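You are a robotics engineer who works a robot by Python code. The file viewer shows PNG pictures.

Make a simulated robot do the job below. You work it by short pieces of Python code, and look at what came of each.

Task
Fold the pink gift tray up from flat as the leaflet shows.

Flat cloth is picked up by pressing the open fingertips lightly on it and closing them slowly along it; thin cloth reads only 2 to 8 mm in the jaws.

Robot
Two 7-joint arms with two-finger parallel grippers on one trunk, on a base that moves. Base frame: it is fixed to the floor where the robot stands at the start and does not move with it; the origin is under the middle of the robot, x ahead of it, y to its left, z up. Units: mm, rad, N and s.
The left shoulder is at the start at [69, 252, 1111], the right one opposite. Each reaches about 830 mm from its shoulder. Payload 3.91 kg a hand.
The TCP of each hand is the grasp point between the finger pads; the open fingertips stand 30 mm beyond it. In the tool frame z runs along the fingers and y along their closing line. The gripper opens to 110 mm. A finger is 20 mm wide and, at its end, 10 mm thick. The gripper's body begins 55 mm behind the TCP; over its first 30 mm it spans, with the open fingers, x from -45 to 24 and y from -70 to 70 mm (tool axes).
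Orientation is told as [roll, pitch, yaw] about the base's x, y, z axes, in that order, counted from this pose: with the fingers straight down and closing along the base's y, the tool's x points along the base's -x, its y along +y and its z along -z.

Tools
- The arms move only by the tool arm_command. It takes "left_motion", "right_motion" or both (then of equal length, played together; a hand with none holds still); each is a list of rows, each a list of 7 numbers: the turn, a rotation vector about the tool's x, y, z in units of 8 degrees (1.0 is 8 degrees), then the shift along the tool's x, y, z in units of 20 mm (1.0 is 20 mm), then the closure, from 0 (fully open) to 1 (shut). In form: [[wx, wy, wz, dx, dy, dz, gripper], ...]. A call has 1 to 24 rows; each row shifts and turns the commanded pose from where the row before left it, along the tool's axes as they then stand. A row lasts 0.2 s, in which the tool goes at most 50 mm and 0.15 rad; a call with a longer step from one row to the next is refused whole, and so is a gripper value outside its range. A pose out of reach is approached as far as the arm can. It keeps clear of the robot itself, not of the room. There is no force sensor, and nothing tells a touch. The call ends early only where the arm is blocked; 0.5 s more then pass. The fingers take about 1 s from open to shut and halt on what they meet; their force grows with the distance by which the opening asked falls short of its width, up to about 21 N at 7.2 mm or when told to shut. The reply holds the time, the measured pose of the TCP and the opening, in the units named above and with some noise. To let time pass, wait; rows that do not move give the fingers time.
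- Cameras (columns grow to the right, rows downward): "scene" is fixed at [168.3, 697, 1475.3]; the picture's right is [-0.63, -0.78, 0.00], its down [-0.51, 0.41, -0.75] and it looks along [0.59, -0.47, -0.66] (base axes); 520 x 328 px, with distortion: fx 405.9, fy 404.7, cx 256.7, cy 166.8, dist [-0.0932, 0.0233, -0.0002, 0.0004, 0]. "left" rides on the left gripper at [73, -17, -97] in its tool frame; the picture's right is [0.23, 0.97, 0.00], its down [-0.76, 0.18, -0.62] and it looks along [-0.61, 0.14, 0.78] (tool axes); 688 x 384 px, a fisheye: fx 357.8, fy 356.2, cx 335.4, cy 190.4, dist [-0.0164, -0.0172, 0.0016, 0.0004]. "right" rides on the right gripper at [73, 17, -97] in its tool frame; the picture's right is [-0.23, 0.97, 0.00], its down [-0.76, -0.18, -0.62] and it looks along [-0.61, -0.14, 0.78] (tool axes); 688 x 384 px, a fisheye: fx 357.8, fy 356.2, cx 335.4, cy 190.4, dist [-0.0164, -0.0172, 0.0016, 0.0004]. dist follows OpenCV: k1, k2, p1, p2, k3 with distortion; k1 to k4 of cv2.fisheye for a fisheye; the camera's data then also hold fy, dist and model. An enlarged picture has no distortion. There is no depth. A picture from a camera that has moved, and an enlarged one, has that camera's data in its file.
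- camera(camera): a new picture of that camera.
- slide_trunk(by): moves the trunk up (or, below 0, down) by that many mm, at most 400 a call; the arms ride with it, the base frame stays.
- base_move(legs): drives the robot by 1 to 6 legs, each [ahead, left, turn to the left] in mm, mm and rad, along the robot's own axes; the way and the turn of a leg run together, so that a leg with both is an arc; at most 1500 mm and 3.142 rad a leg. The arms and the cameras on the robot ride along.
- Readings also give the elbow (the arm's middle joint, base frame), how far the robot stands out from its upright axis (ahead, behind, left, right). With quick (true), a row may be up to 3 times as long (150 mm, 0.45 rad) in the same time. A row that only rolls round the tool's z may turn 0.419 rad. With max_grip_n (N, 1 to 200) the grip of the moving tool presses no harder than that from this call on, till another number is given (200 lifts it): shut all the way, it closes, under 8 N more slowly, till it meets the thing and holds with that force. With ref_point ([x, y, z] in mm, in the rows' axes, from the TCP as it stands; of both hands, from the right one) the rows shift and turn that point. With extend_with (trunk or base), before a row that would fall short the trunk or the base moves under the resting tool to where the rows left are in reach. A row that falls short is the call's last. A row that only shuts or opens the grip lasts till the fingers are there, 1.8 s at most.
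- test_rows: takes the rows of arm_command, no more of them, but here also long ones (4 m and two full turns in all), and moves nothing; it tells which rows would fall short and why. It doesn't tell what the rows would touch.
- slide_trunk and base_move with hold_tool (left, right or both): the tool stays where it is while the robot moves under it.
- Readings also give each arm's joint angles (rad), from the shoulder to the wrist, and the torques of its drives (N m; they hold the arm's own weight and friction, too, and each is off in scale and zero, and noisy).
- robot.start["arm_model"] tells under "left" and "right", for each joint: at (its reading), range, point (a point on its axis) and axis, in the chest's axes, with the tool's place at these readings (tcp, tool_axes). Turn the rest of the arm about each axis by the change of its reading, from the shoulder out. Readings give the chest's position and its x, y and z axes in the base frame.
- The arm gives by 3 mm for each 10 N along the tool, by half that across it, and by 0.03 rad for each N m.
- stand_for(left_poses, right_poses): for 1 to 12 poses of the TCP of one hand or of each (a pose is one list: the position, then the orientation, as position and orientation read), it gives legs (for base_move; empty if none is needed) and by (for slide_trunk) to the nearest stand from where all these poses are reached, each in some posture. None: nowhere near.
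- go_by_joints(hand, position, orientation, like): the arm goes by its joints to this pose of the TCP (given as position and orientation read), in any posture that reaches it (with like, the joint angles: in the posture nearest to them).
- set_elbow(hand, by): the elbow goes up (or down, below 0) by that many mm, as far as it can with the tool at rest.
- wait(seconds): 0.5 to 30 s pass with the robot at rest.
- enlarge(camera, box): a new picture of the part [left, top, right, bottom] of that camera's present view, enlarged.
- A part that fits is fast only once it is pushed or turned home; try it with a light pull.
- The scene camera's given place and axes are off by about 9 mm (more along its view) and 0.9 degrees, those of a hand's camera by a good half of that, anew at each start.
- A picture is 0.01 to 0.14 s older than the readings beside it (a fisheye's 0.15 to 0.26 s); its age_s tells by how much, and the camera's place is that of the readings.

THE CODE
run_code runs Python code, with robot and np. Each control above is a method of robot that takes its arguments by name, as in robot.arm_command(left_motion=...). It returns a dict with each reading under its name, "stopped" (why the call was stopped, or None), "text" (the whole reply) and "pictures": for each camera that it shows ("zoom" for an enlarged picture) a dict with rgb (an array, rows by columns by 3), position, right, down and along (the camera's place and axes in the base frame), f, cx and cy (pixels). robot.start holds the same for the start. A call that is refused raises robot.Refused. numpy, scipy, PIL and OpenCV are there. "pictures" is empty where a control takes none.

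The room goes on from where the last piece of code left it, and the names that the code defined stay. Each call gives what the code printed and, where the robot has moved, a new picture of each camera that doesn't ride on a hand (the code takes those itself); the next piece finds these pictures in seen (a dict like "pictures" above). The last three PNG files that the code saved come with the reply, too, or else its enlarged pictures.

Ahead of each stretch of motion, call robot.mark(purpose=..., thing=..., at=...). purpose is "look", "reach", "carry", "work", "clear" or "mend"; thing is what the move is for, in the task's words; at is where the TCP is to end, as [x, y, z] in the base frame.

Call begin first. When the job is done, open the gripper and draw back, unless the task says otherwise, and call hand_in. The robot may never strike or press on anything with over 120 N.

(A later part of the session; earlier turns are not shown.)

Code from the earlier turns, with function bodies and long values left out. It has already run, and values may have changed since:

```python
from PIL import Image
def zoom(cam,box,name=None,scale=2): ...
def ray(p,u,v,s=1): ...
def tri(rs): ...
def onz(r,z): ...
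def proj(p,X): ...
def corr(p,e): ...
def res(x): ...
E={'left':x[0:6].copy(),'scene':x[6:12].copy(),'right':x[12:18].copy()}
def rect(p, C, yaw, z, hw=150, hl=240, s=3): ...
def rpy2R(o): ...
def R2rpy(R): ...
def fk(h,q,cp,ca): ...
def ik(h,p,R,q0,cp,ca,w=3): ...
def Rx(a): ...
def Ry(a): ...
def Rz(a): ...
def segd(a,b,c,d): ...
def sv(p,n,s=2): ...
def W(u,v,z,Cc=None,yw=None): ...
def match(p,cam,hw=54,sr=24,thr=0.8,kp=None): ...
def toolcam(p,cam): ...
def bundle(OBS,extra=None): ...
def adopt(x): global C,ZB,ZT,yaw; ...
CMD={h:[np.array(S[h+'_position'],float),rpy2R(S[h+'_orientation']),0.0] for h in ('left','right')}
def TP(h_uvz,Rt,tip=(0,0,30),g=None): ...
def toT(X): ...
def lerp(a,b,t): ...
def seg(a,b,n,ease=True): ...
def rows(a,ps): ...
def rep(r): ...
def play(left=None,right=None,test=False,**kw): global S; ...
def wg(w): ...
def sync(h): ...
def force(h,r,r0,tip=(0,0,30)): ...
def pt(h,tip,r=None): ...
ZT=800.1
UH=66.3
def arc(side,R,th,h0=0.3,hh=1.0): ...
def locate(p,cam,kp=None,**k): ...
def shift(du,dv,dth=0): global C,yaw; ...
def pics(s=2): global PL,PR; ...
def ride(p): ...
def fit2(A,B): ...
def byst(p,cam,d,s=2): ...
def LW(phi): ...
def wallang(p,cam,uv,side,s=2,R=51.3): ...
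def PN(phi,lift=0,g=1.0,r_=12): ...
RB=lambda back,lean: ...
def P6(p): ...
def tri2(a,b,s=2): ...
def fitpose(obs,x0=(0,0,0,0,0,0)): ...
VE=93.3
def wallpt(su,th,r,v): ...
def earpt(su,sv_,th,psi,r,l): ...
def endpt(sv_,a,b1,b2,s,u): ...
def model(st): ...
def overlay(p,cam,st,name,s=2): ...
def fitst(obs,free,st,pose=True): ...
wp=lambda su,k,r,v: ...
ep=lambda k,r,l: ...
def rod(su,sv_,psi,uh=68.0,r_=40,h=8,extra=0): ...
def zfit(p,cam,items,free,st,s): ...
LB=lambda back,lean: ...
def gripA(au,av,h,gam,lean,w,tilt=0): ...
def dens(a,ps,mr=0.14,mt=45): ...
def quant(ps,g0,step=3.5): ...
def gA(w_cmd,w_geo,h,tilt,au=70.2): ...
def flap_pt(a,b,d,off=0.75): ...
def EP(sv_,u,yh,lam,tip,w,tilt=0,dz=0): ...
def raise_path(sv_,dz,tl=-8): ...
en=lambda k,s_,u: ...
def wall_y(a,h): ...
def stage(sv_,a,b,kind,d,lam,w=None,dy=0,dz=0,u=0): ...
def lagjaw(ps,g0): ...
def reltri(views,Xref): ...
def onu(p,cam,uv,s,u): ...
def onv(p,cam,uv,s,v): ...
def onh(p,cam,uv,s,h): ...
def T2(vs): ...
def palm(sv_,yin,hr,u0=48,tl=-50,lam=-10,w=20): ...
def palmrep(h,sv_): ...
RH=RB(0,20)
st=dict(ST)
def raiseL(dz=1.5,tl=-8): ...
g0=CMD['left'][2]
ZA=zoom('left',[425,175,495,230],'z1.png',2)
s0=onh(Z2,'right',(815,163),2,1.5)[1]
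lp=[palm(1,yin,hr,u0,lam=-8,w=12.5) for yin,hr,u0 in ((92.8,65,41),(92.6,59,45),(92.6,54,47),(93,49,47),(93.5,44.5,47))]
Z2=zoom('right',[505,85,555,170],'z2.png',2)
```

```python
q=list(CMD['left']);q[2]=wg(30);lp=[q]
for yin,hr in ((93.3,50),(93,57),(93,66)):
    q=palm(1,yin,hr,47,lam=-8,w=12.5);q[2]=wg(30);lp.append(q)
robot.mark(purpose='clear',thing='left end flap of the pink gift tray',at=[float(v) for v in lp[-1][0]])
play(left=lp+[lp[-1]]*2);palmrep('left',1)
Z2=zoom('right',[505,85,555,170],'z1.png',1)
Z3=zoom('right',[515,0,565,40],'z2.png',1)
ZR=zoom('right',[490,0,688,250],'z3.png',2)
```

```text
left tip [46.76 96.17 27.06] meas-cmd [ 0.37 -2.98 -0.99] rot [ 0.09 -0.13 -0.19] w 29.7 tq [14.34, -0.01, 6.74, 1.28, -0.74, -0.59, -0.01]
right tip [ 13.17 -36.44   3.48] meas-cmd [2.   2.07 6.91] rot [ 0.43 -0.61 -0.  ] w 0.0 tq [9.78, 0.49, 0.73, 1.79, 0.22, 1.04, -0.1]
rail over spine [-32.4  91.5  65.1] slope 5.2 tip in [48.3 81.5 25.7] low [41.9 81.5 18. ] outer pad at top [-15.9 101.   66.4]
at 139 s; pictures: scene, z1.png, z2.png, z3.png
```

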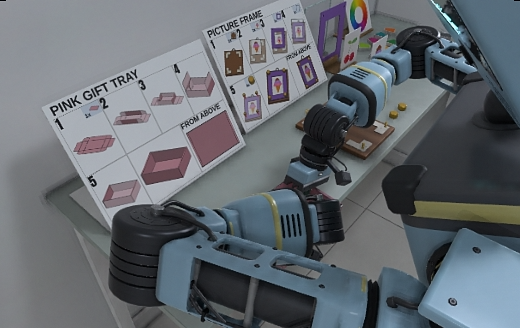

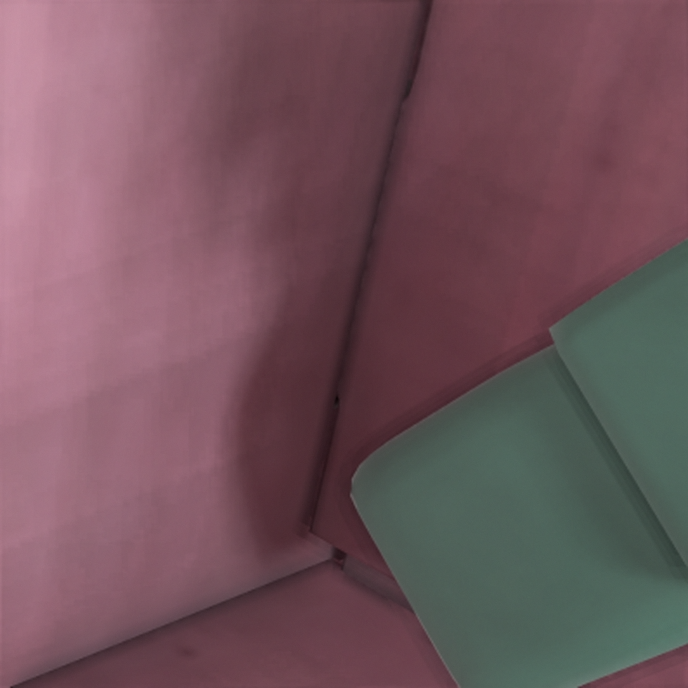

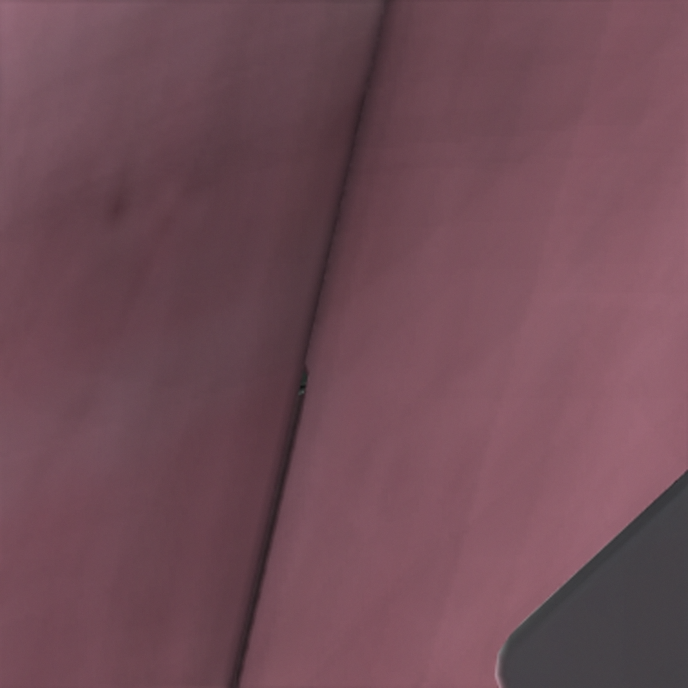

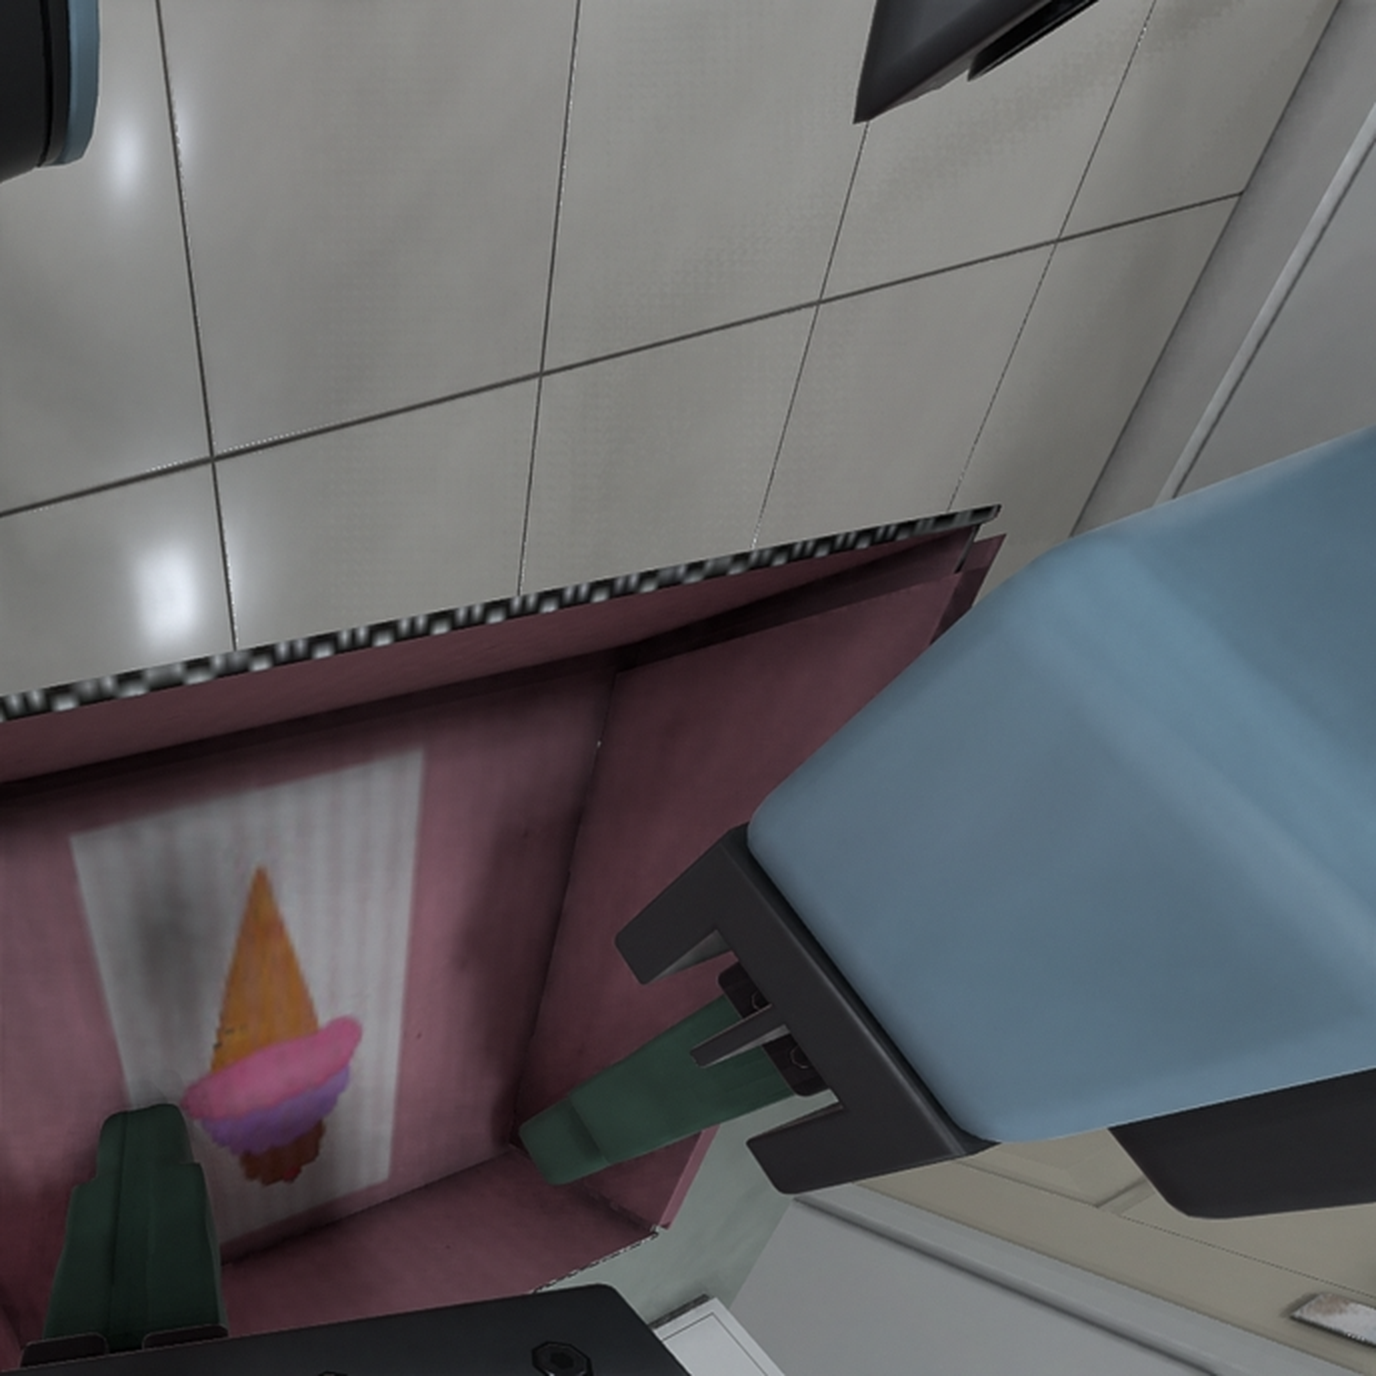

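```python
q1=EP(1,42,(99,56),-4,(0,0,30),34,-42)
q2=EP(1,30,(104,95),2,(0,0,30),44,-30)
q3=EP(1,-30,(235,150),8,(0,0,30),110,-12)
lp=dens(CMD['left'],[q1,q2],mr=0.135,mt=30)+seg(q2,q3,6)
print([toT(q[0]+q[1]@np.array([10,-(1-q[2])*55,30.])).round(0).tolist() for q in lp])
tgt=toT([686,298,ZT]);print('home in tray frame',tgt)
play(left=lp,test=True)
robot.mark(purpose='clear',thing='pink gift tray',at=[float(v) for v in lp[-1][0]])
play(left=lp)
du,dv=tgt[0],tgt[1]
rp=[TP((14,-37,8),RH,g=1.0),TP((22,-28,14),RB(0,17),g=1.0),TP((36,-12,14),RB(0,13),g=1.0),TP((48,-1,13),RB(0,10),g=1.0),TP((55,1,13),RB(0,10),g=1.0)]
rp+=seg(rp[-1],TP((55.5+du,1+dv,13),RB(0,10),g=1.0),9)
play(right=rp,test=True)
pics();ZS=zoom('scene',[220,170,360,290],'z.png',2)
```

```text
[[39.0, 83.0, 34.0], [35.0, 82.0, 48.0], [28.0, 82.0, 69.0], [21.0, 82.0, 91.0], [14.0, 93.0, 98.0], [3.0, 111.0, 108.0], [-10.0, 131.0, 122.0], [-23.0, 152.0, 135.0], [-34.0, 169.0, 147.0], [-41.0, 181.0, 155.0]]
home in tray frame [112.07   6.61   0.  ]
every row is in reach
left tip [-30.34 235.28 151.38] meas-cmd [-0.39  0.43  1.34] rot [-0.25 -0.15 -0.23] w 109.9 tq [11.45, -1.9, 7.5, -1.43, -0.04, 0.15, -0.01]
right tip [ 13.05 -36.44   3.48] meas-cmd [1.9  2.08 6.91] rot [ 0.43 -0.61  0.11] w 0.0 tq [9.87, 0.3, 1.03, 2.07, 0.24, 1.08, 0.04]
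every row is in reach
at 141 s; pictures: scene, l.png, r.png, z.png
```

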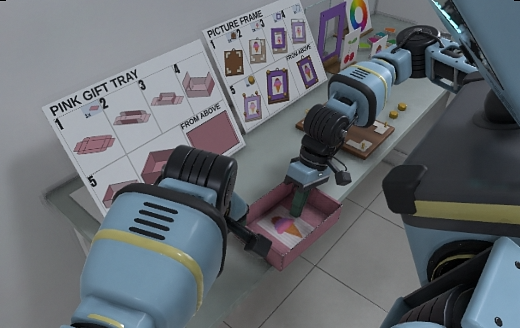

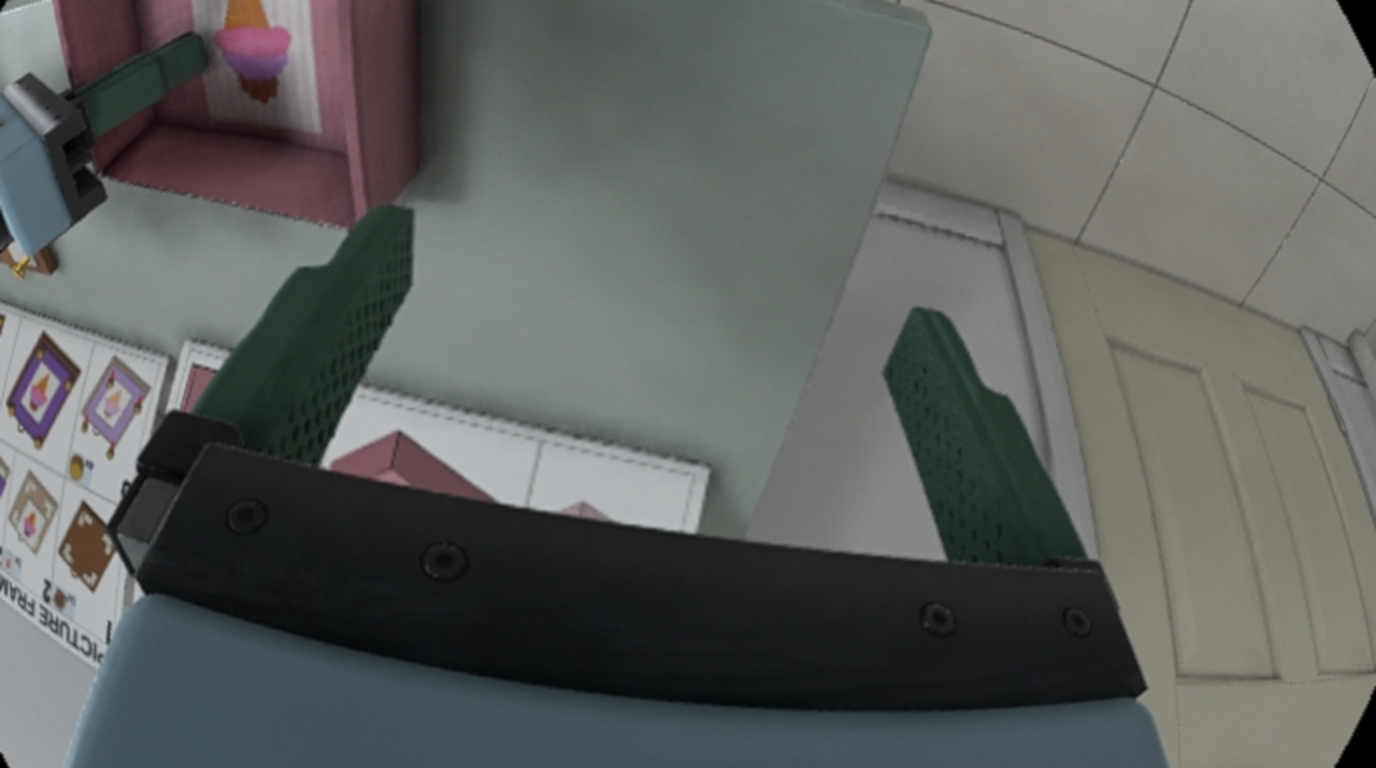

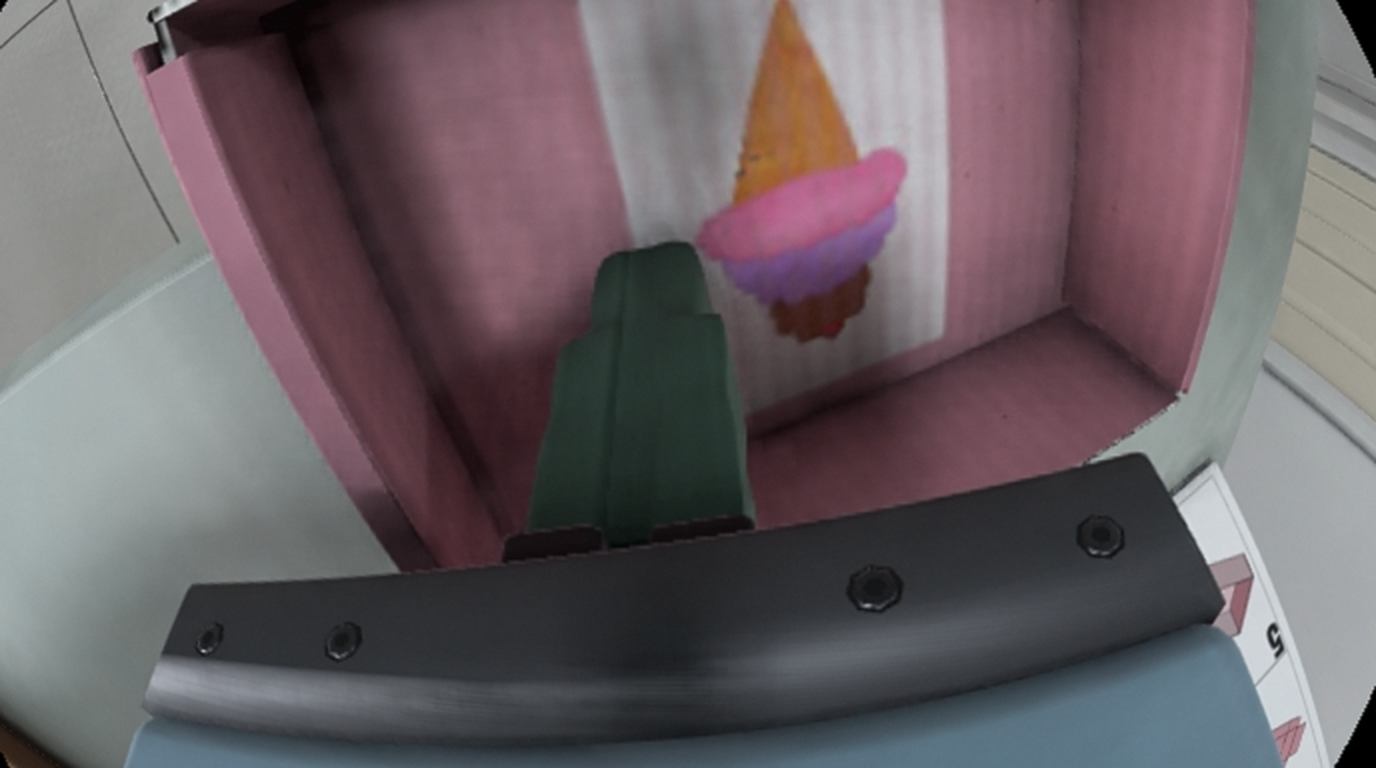

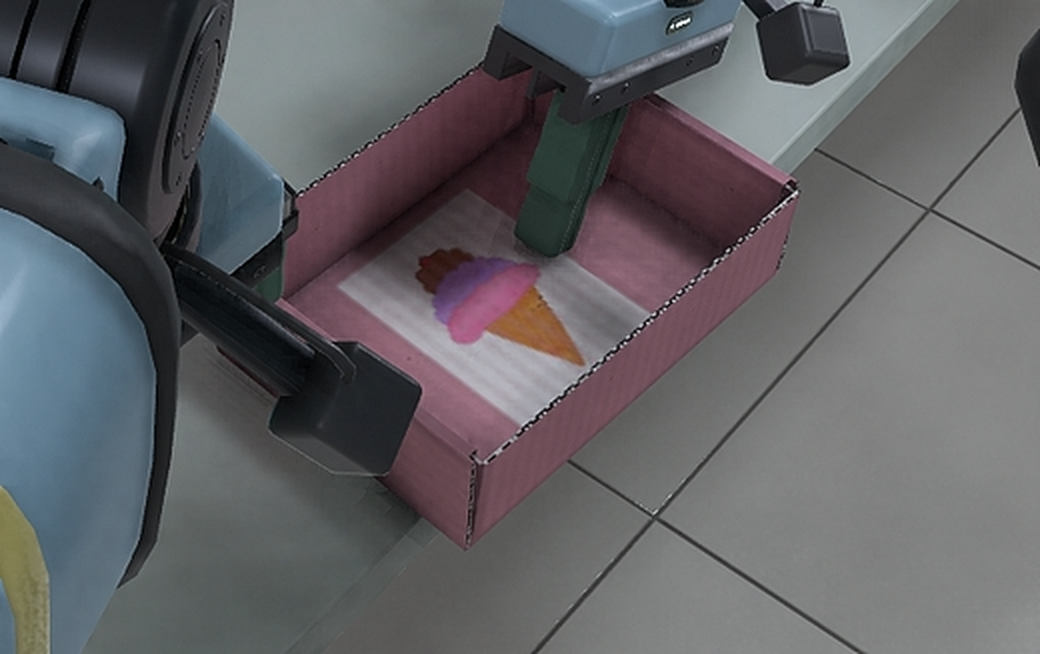

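```python
Y=Rz(2.75)
rp=[TP((14,-37,8),Y@RH,g=1.0),TP((22,-28,14),Y@RB(0,17),g=1.0),TP((36,-12,14),Y@RB(0,13),g=1.0),TP((47,-1,13),Y@RB(0,10),g=1.0),TP((55,2,13),Y@RB(0,10),g=1.0)]
rp+=seg(rp[-1],TP((55.5+du,3+dv,13),Y@RB(0,10),g=1.0),9)
robot.mark(purpose='carry',thing='pink gift tray',at=[float(v) for v in rp[-1][0]])
play(right=rp+[rp[-1]])
pics();ZS=zoom('scene',[190,130,340,260],'z.png',2)
```

```text
left tip [-29.08 235.89 148.75] meas-cmd [ 0.97  0.99 -1.26] rot [-0.19  0.08 -0.05] w 109.9 tq [11.01, -1.97, 7.33, -1.39, -0.11, 0.28, 0.0]
right tip [167.82  10.06  11.87] meas-cmd [ 0.15  0.35 -1.14] rot [ 0.21 -0.22  0.11] w 0.0 tq [21.94, 0.28, 7.91, 1.64, 0.21, -0.02, -0.08]
at 145 s; pictures: scene, l.png, r.png, z.png
```

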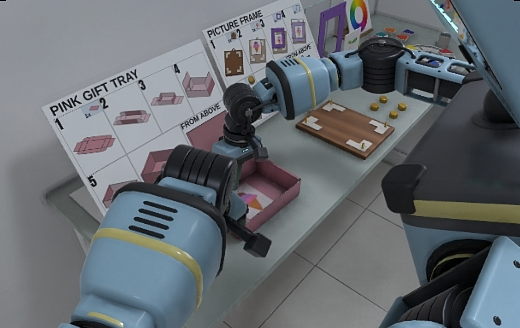

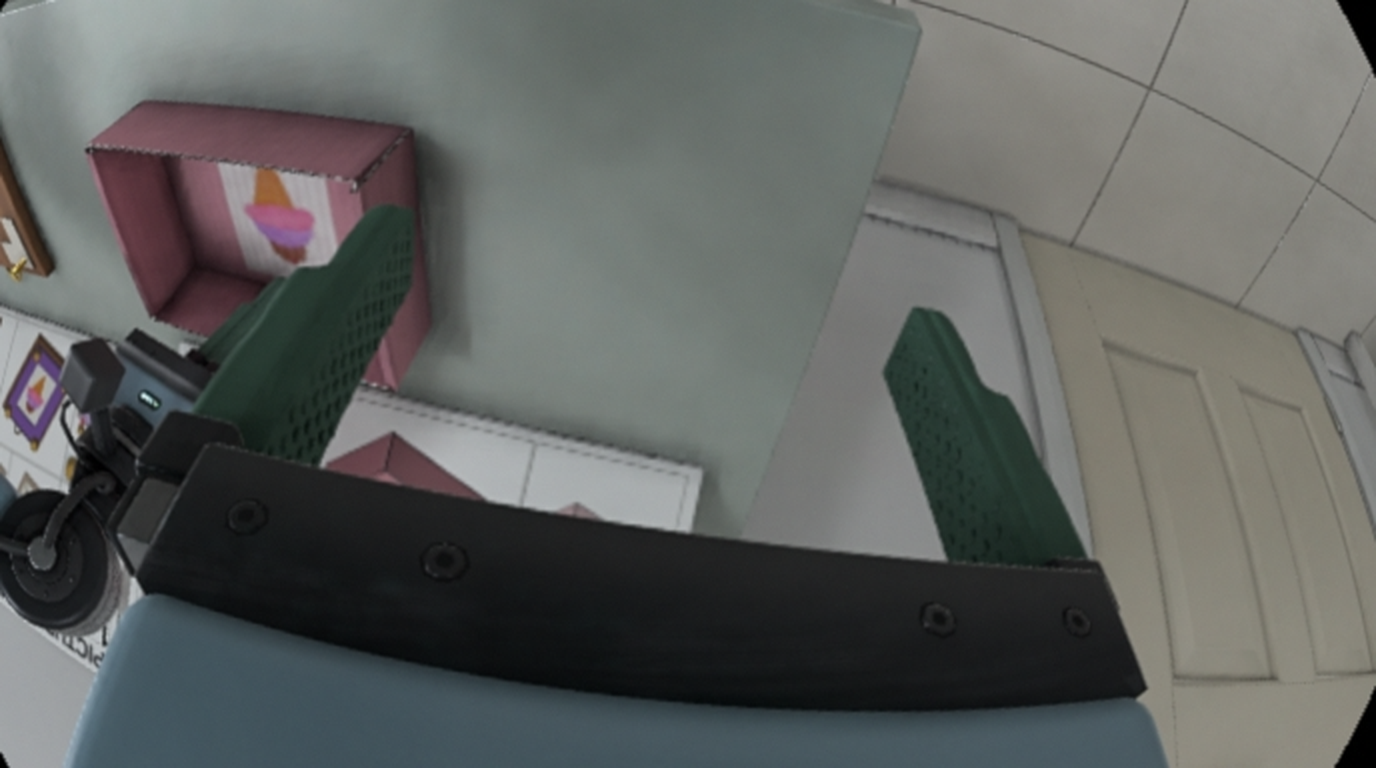

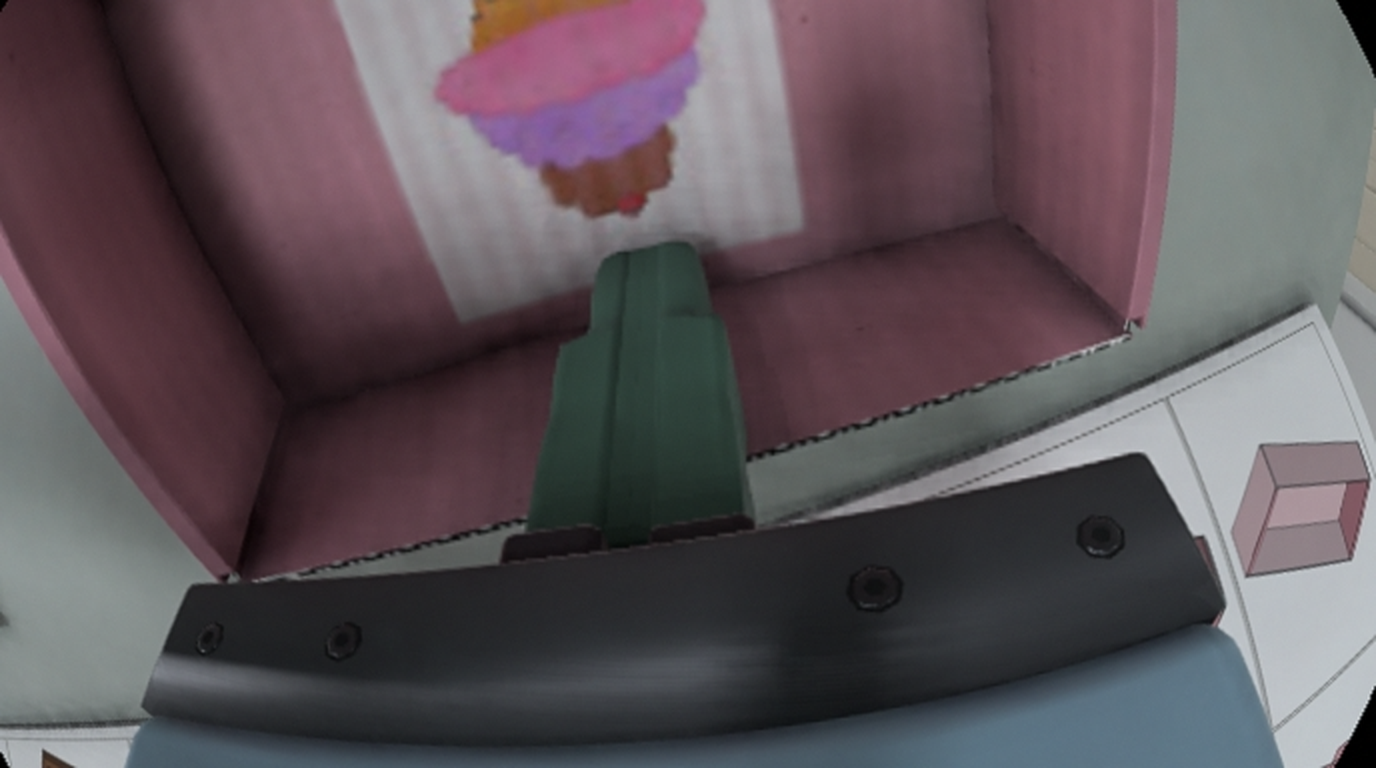

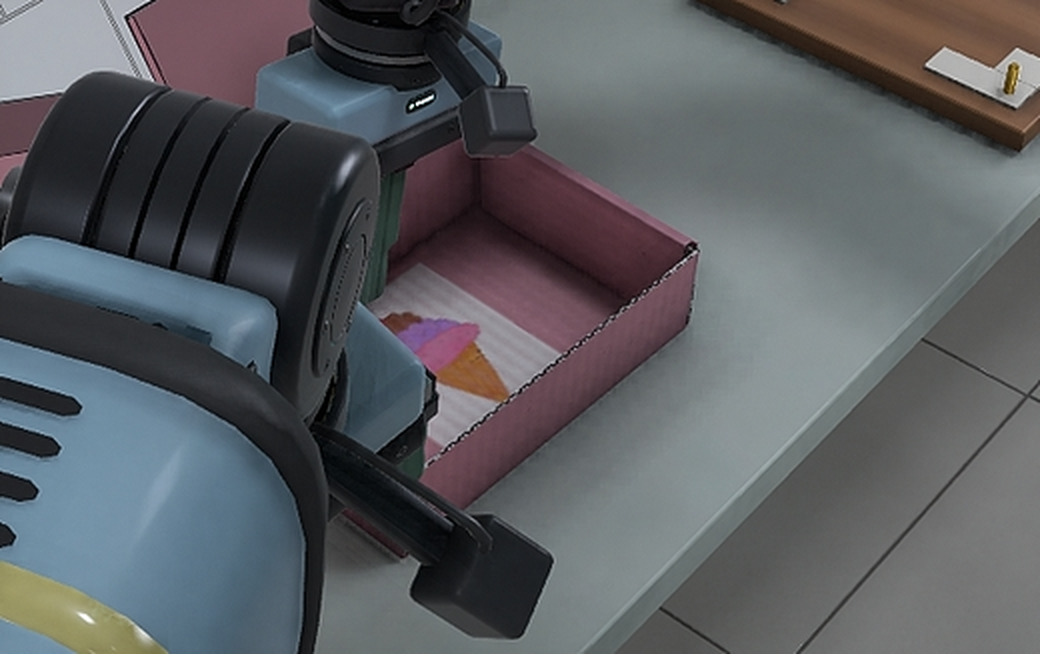

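```python
a=[TP((158,8,22),Y@RB(0,10),g=1.0),TP((146,5,48),Y@RB(0,10),g=1.0),TP((132,-3,82),Y@RB(0,10),g=1.0)]
rp=a+seg(a[-1],TP((40,-120,175),Y@RB(0,12),g=0.0),6)
robot.mark(purpose='clear',thing='pink gift tray',at=[float(v) for v in rp[-1][0]])
play(right=rp+[rp[-1]]*2)
pics();ZS=zoom('scene',[200,140,320,250],'z.png',2)
```

```text
left tip [-28.96 236.08 148.65] meas-cmd [ 1.09  1.18 -1.36] rot [-0.19  0.08 -0.05] w 109.9 tq [11.51, -3.29, 7.6, -1.4, -0.16, 0.23, -0.01]
right tip [  39.14 -118.27  175.06] meas-cmd [-0.94  1.71  0.06] rot [ 0.04 -0.11 -0.18] w 110.3 tq [16.39, -0.98, 7.84, 0.09, 0.17, -0.13, -0.11]
at 147 s; pictures: scene, l.png, r.png, z.png
```

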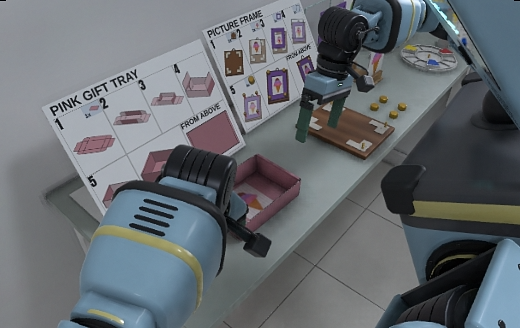

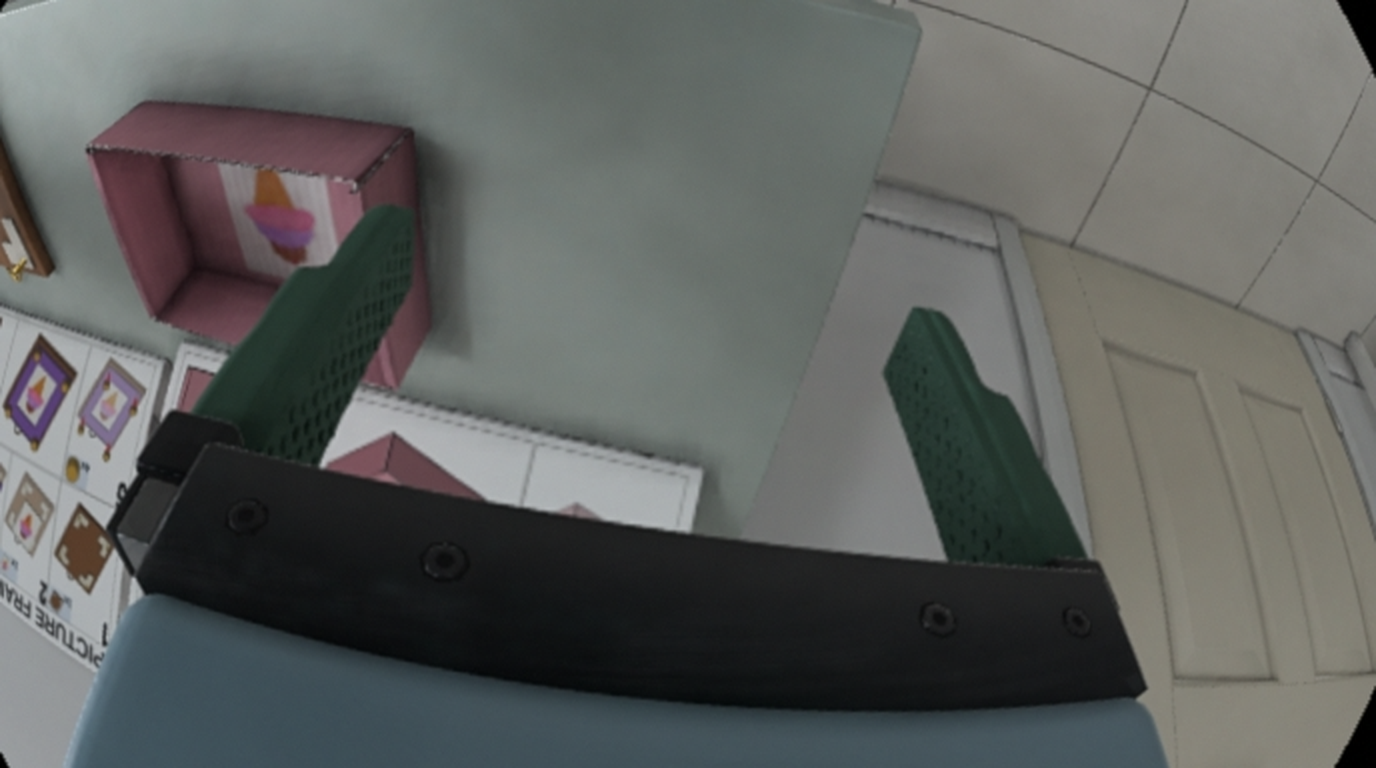

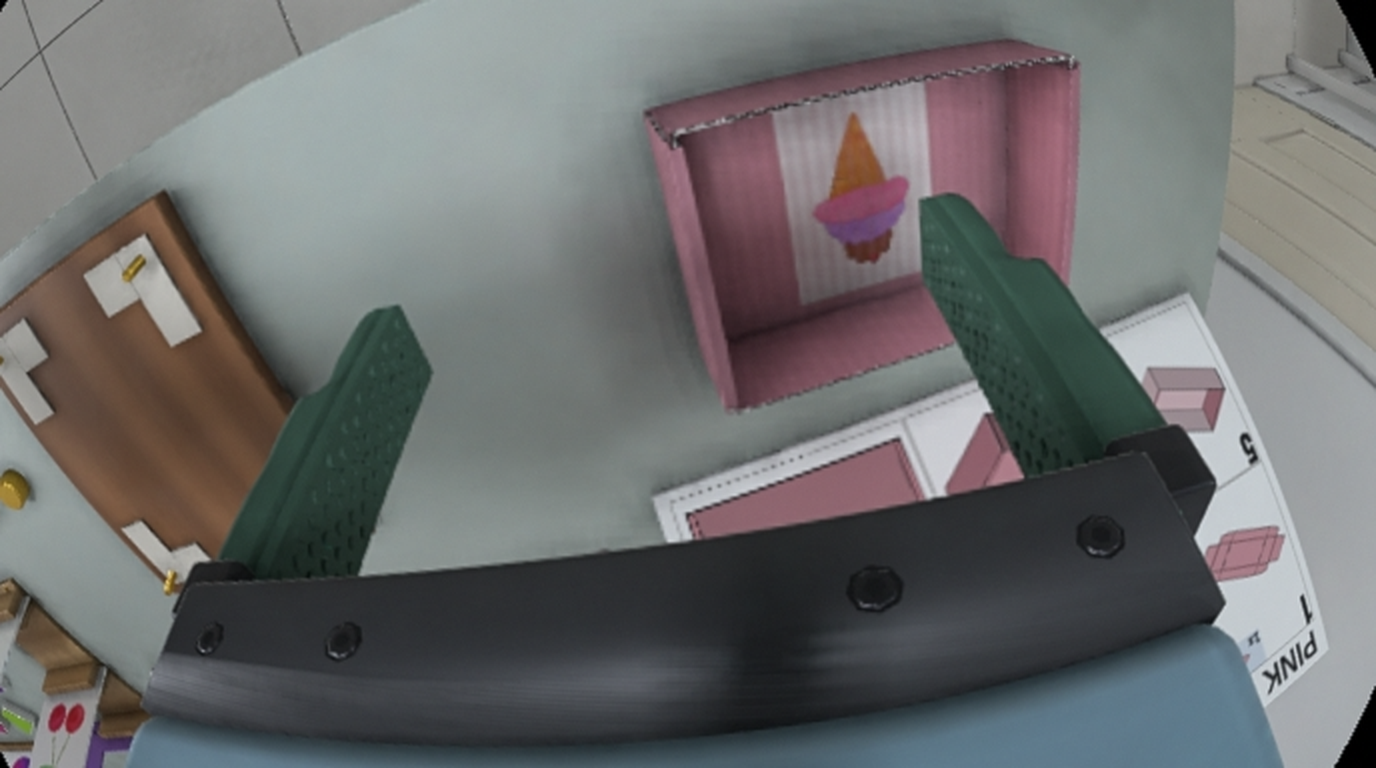

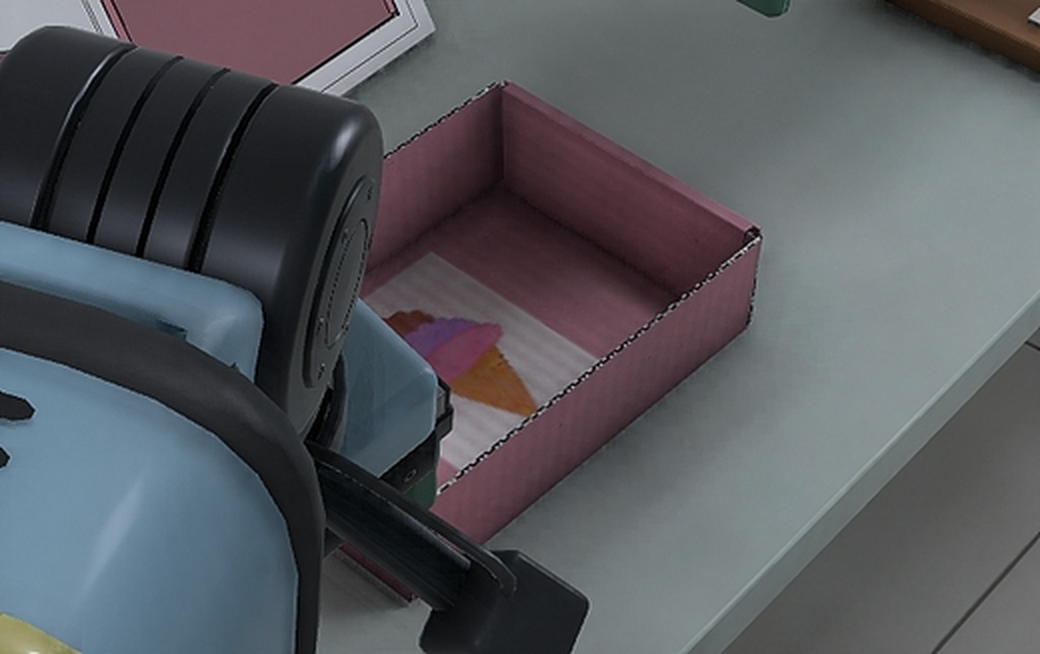

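```python
robot.wait(seconds=5)
ZR=zoom('right',[310,5,550,220],'z1.png',2)
ZL=zoom('left',[30,35,230,200],'z2.png',2)
now=robot.camera(camera='scene')['pictures']['scene']['rgb'];s0=robot.start['pictures']['scene']['rgb']
Image.fromarray(np.vstack([s0,now])).resize((1040,1312),Image.LANCZOS).save('z3.png')
```

```text
at 152 s; pictures: scene, z1.png, z2.png, z3.png
```

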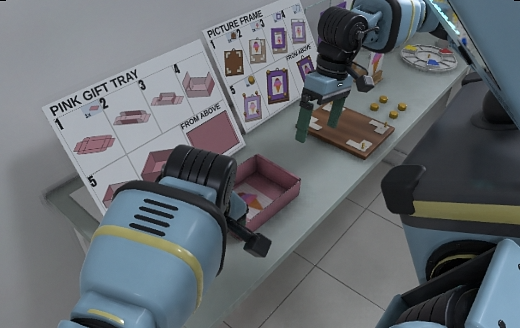

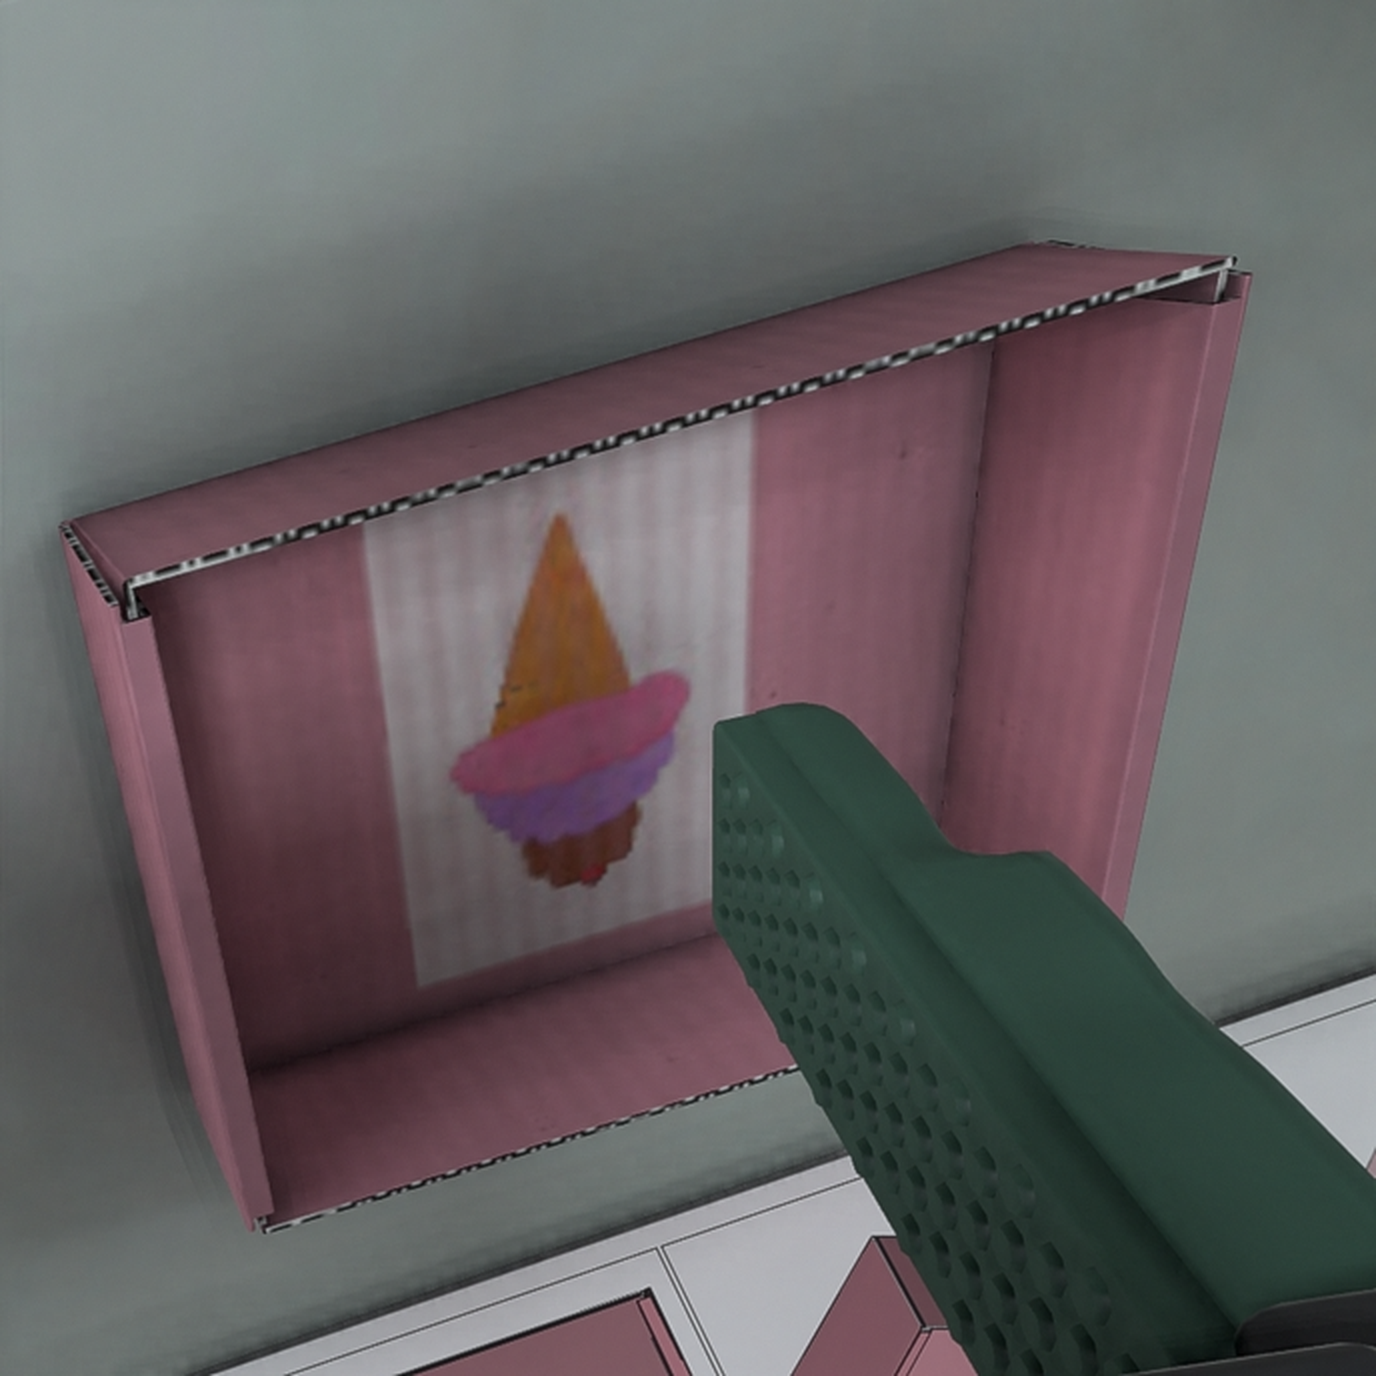

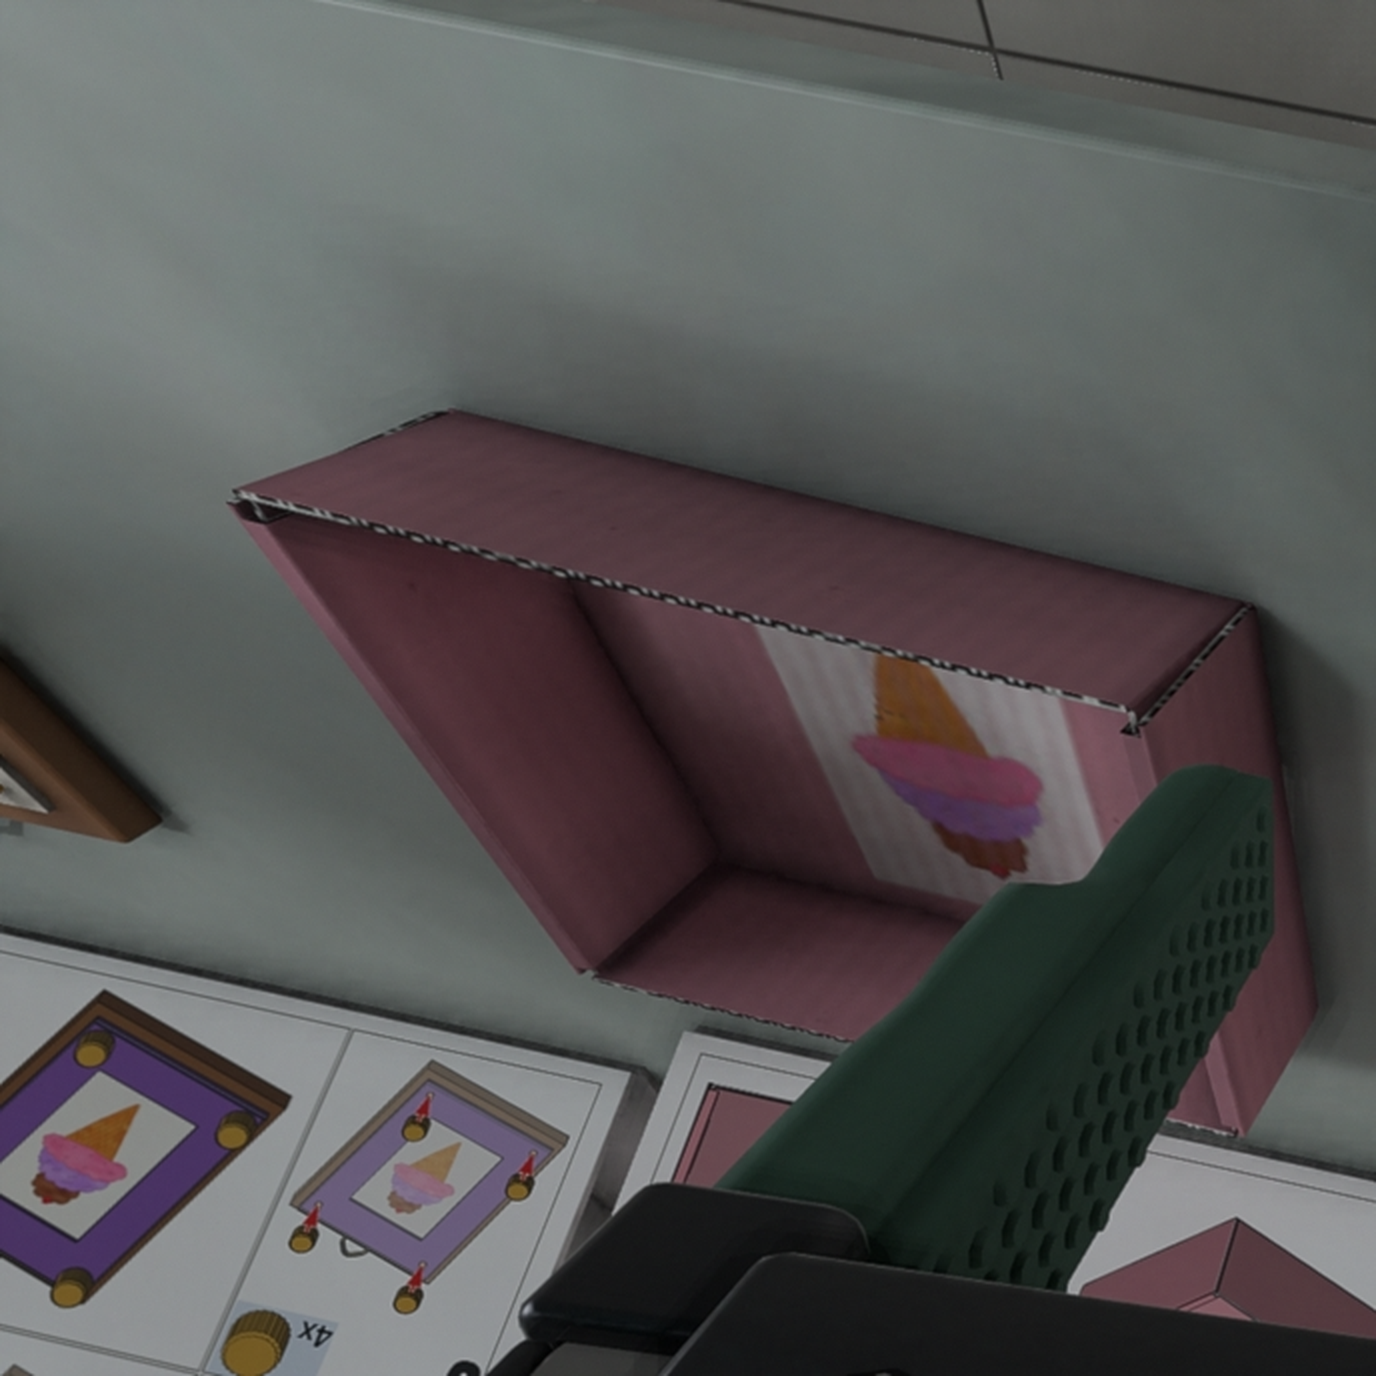

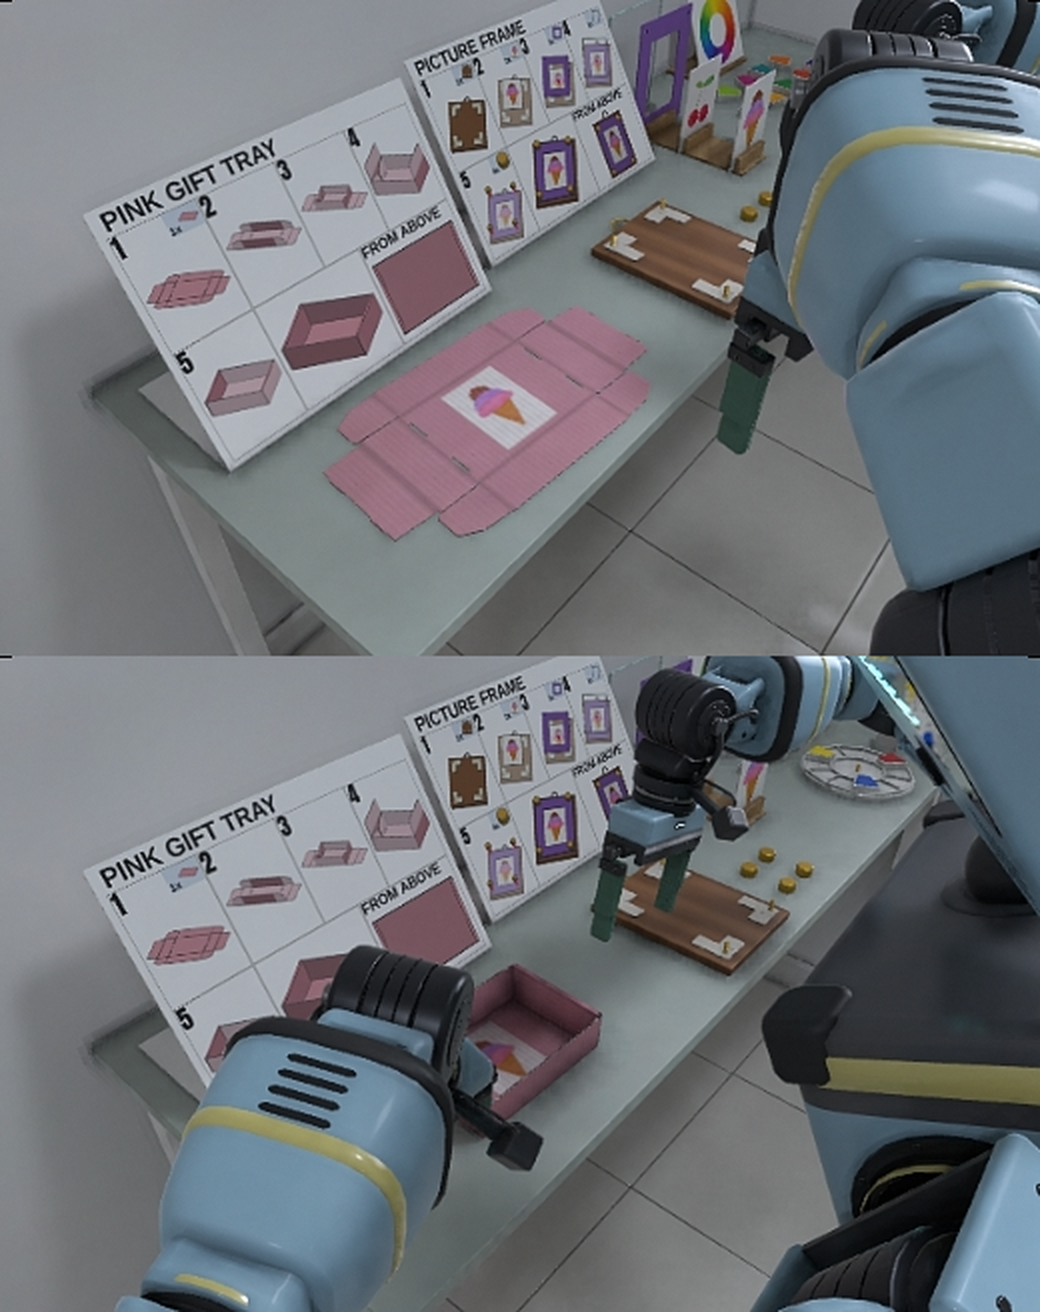

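```python
shift(112,7,2.75)
P3=lambda *x:(lambda s:np.array(x,float))
st.update(n=87,f=88,la=88,ra=88)
items=[(wp(-1,'n',51.3,-VE),(132,583)),(wp(-1,'n',51.3,VE),(1224,263)),(P3(-UH-.7,-VE,0.5),(76,521)),(P3(-UH-.7,VE,0.5),(1032,243)),(wp(1,'f',51.3,-VE),(268,1229)),((55.9,-39.7),(418,987)),(en('l',53,-66),(1247,275)),(en('r',53,66),(257,1226))]
xx=zfit(ZR,'right',items,['n','f','la','ra'],st,2);print('centre',W(xx[0],xx[1],ZT).round(0))
```

```text
pose [ 1.34 -1.6  -0.73] {'n': 86.8, 'f': 86.9, 'la': 88.7, 'ra': 88.6} rms 1.97
centre [687. 297. 800.]
at 152 s; pictures: none, as the robot has not moved
```

Request:
hand_in()

```text
Handed in.
```

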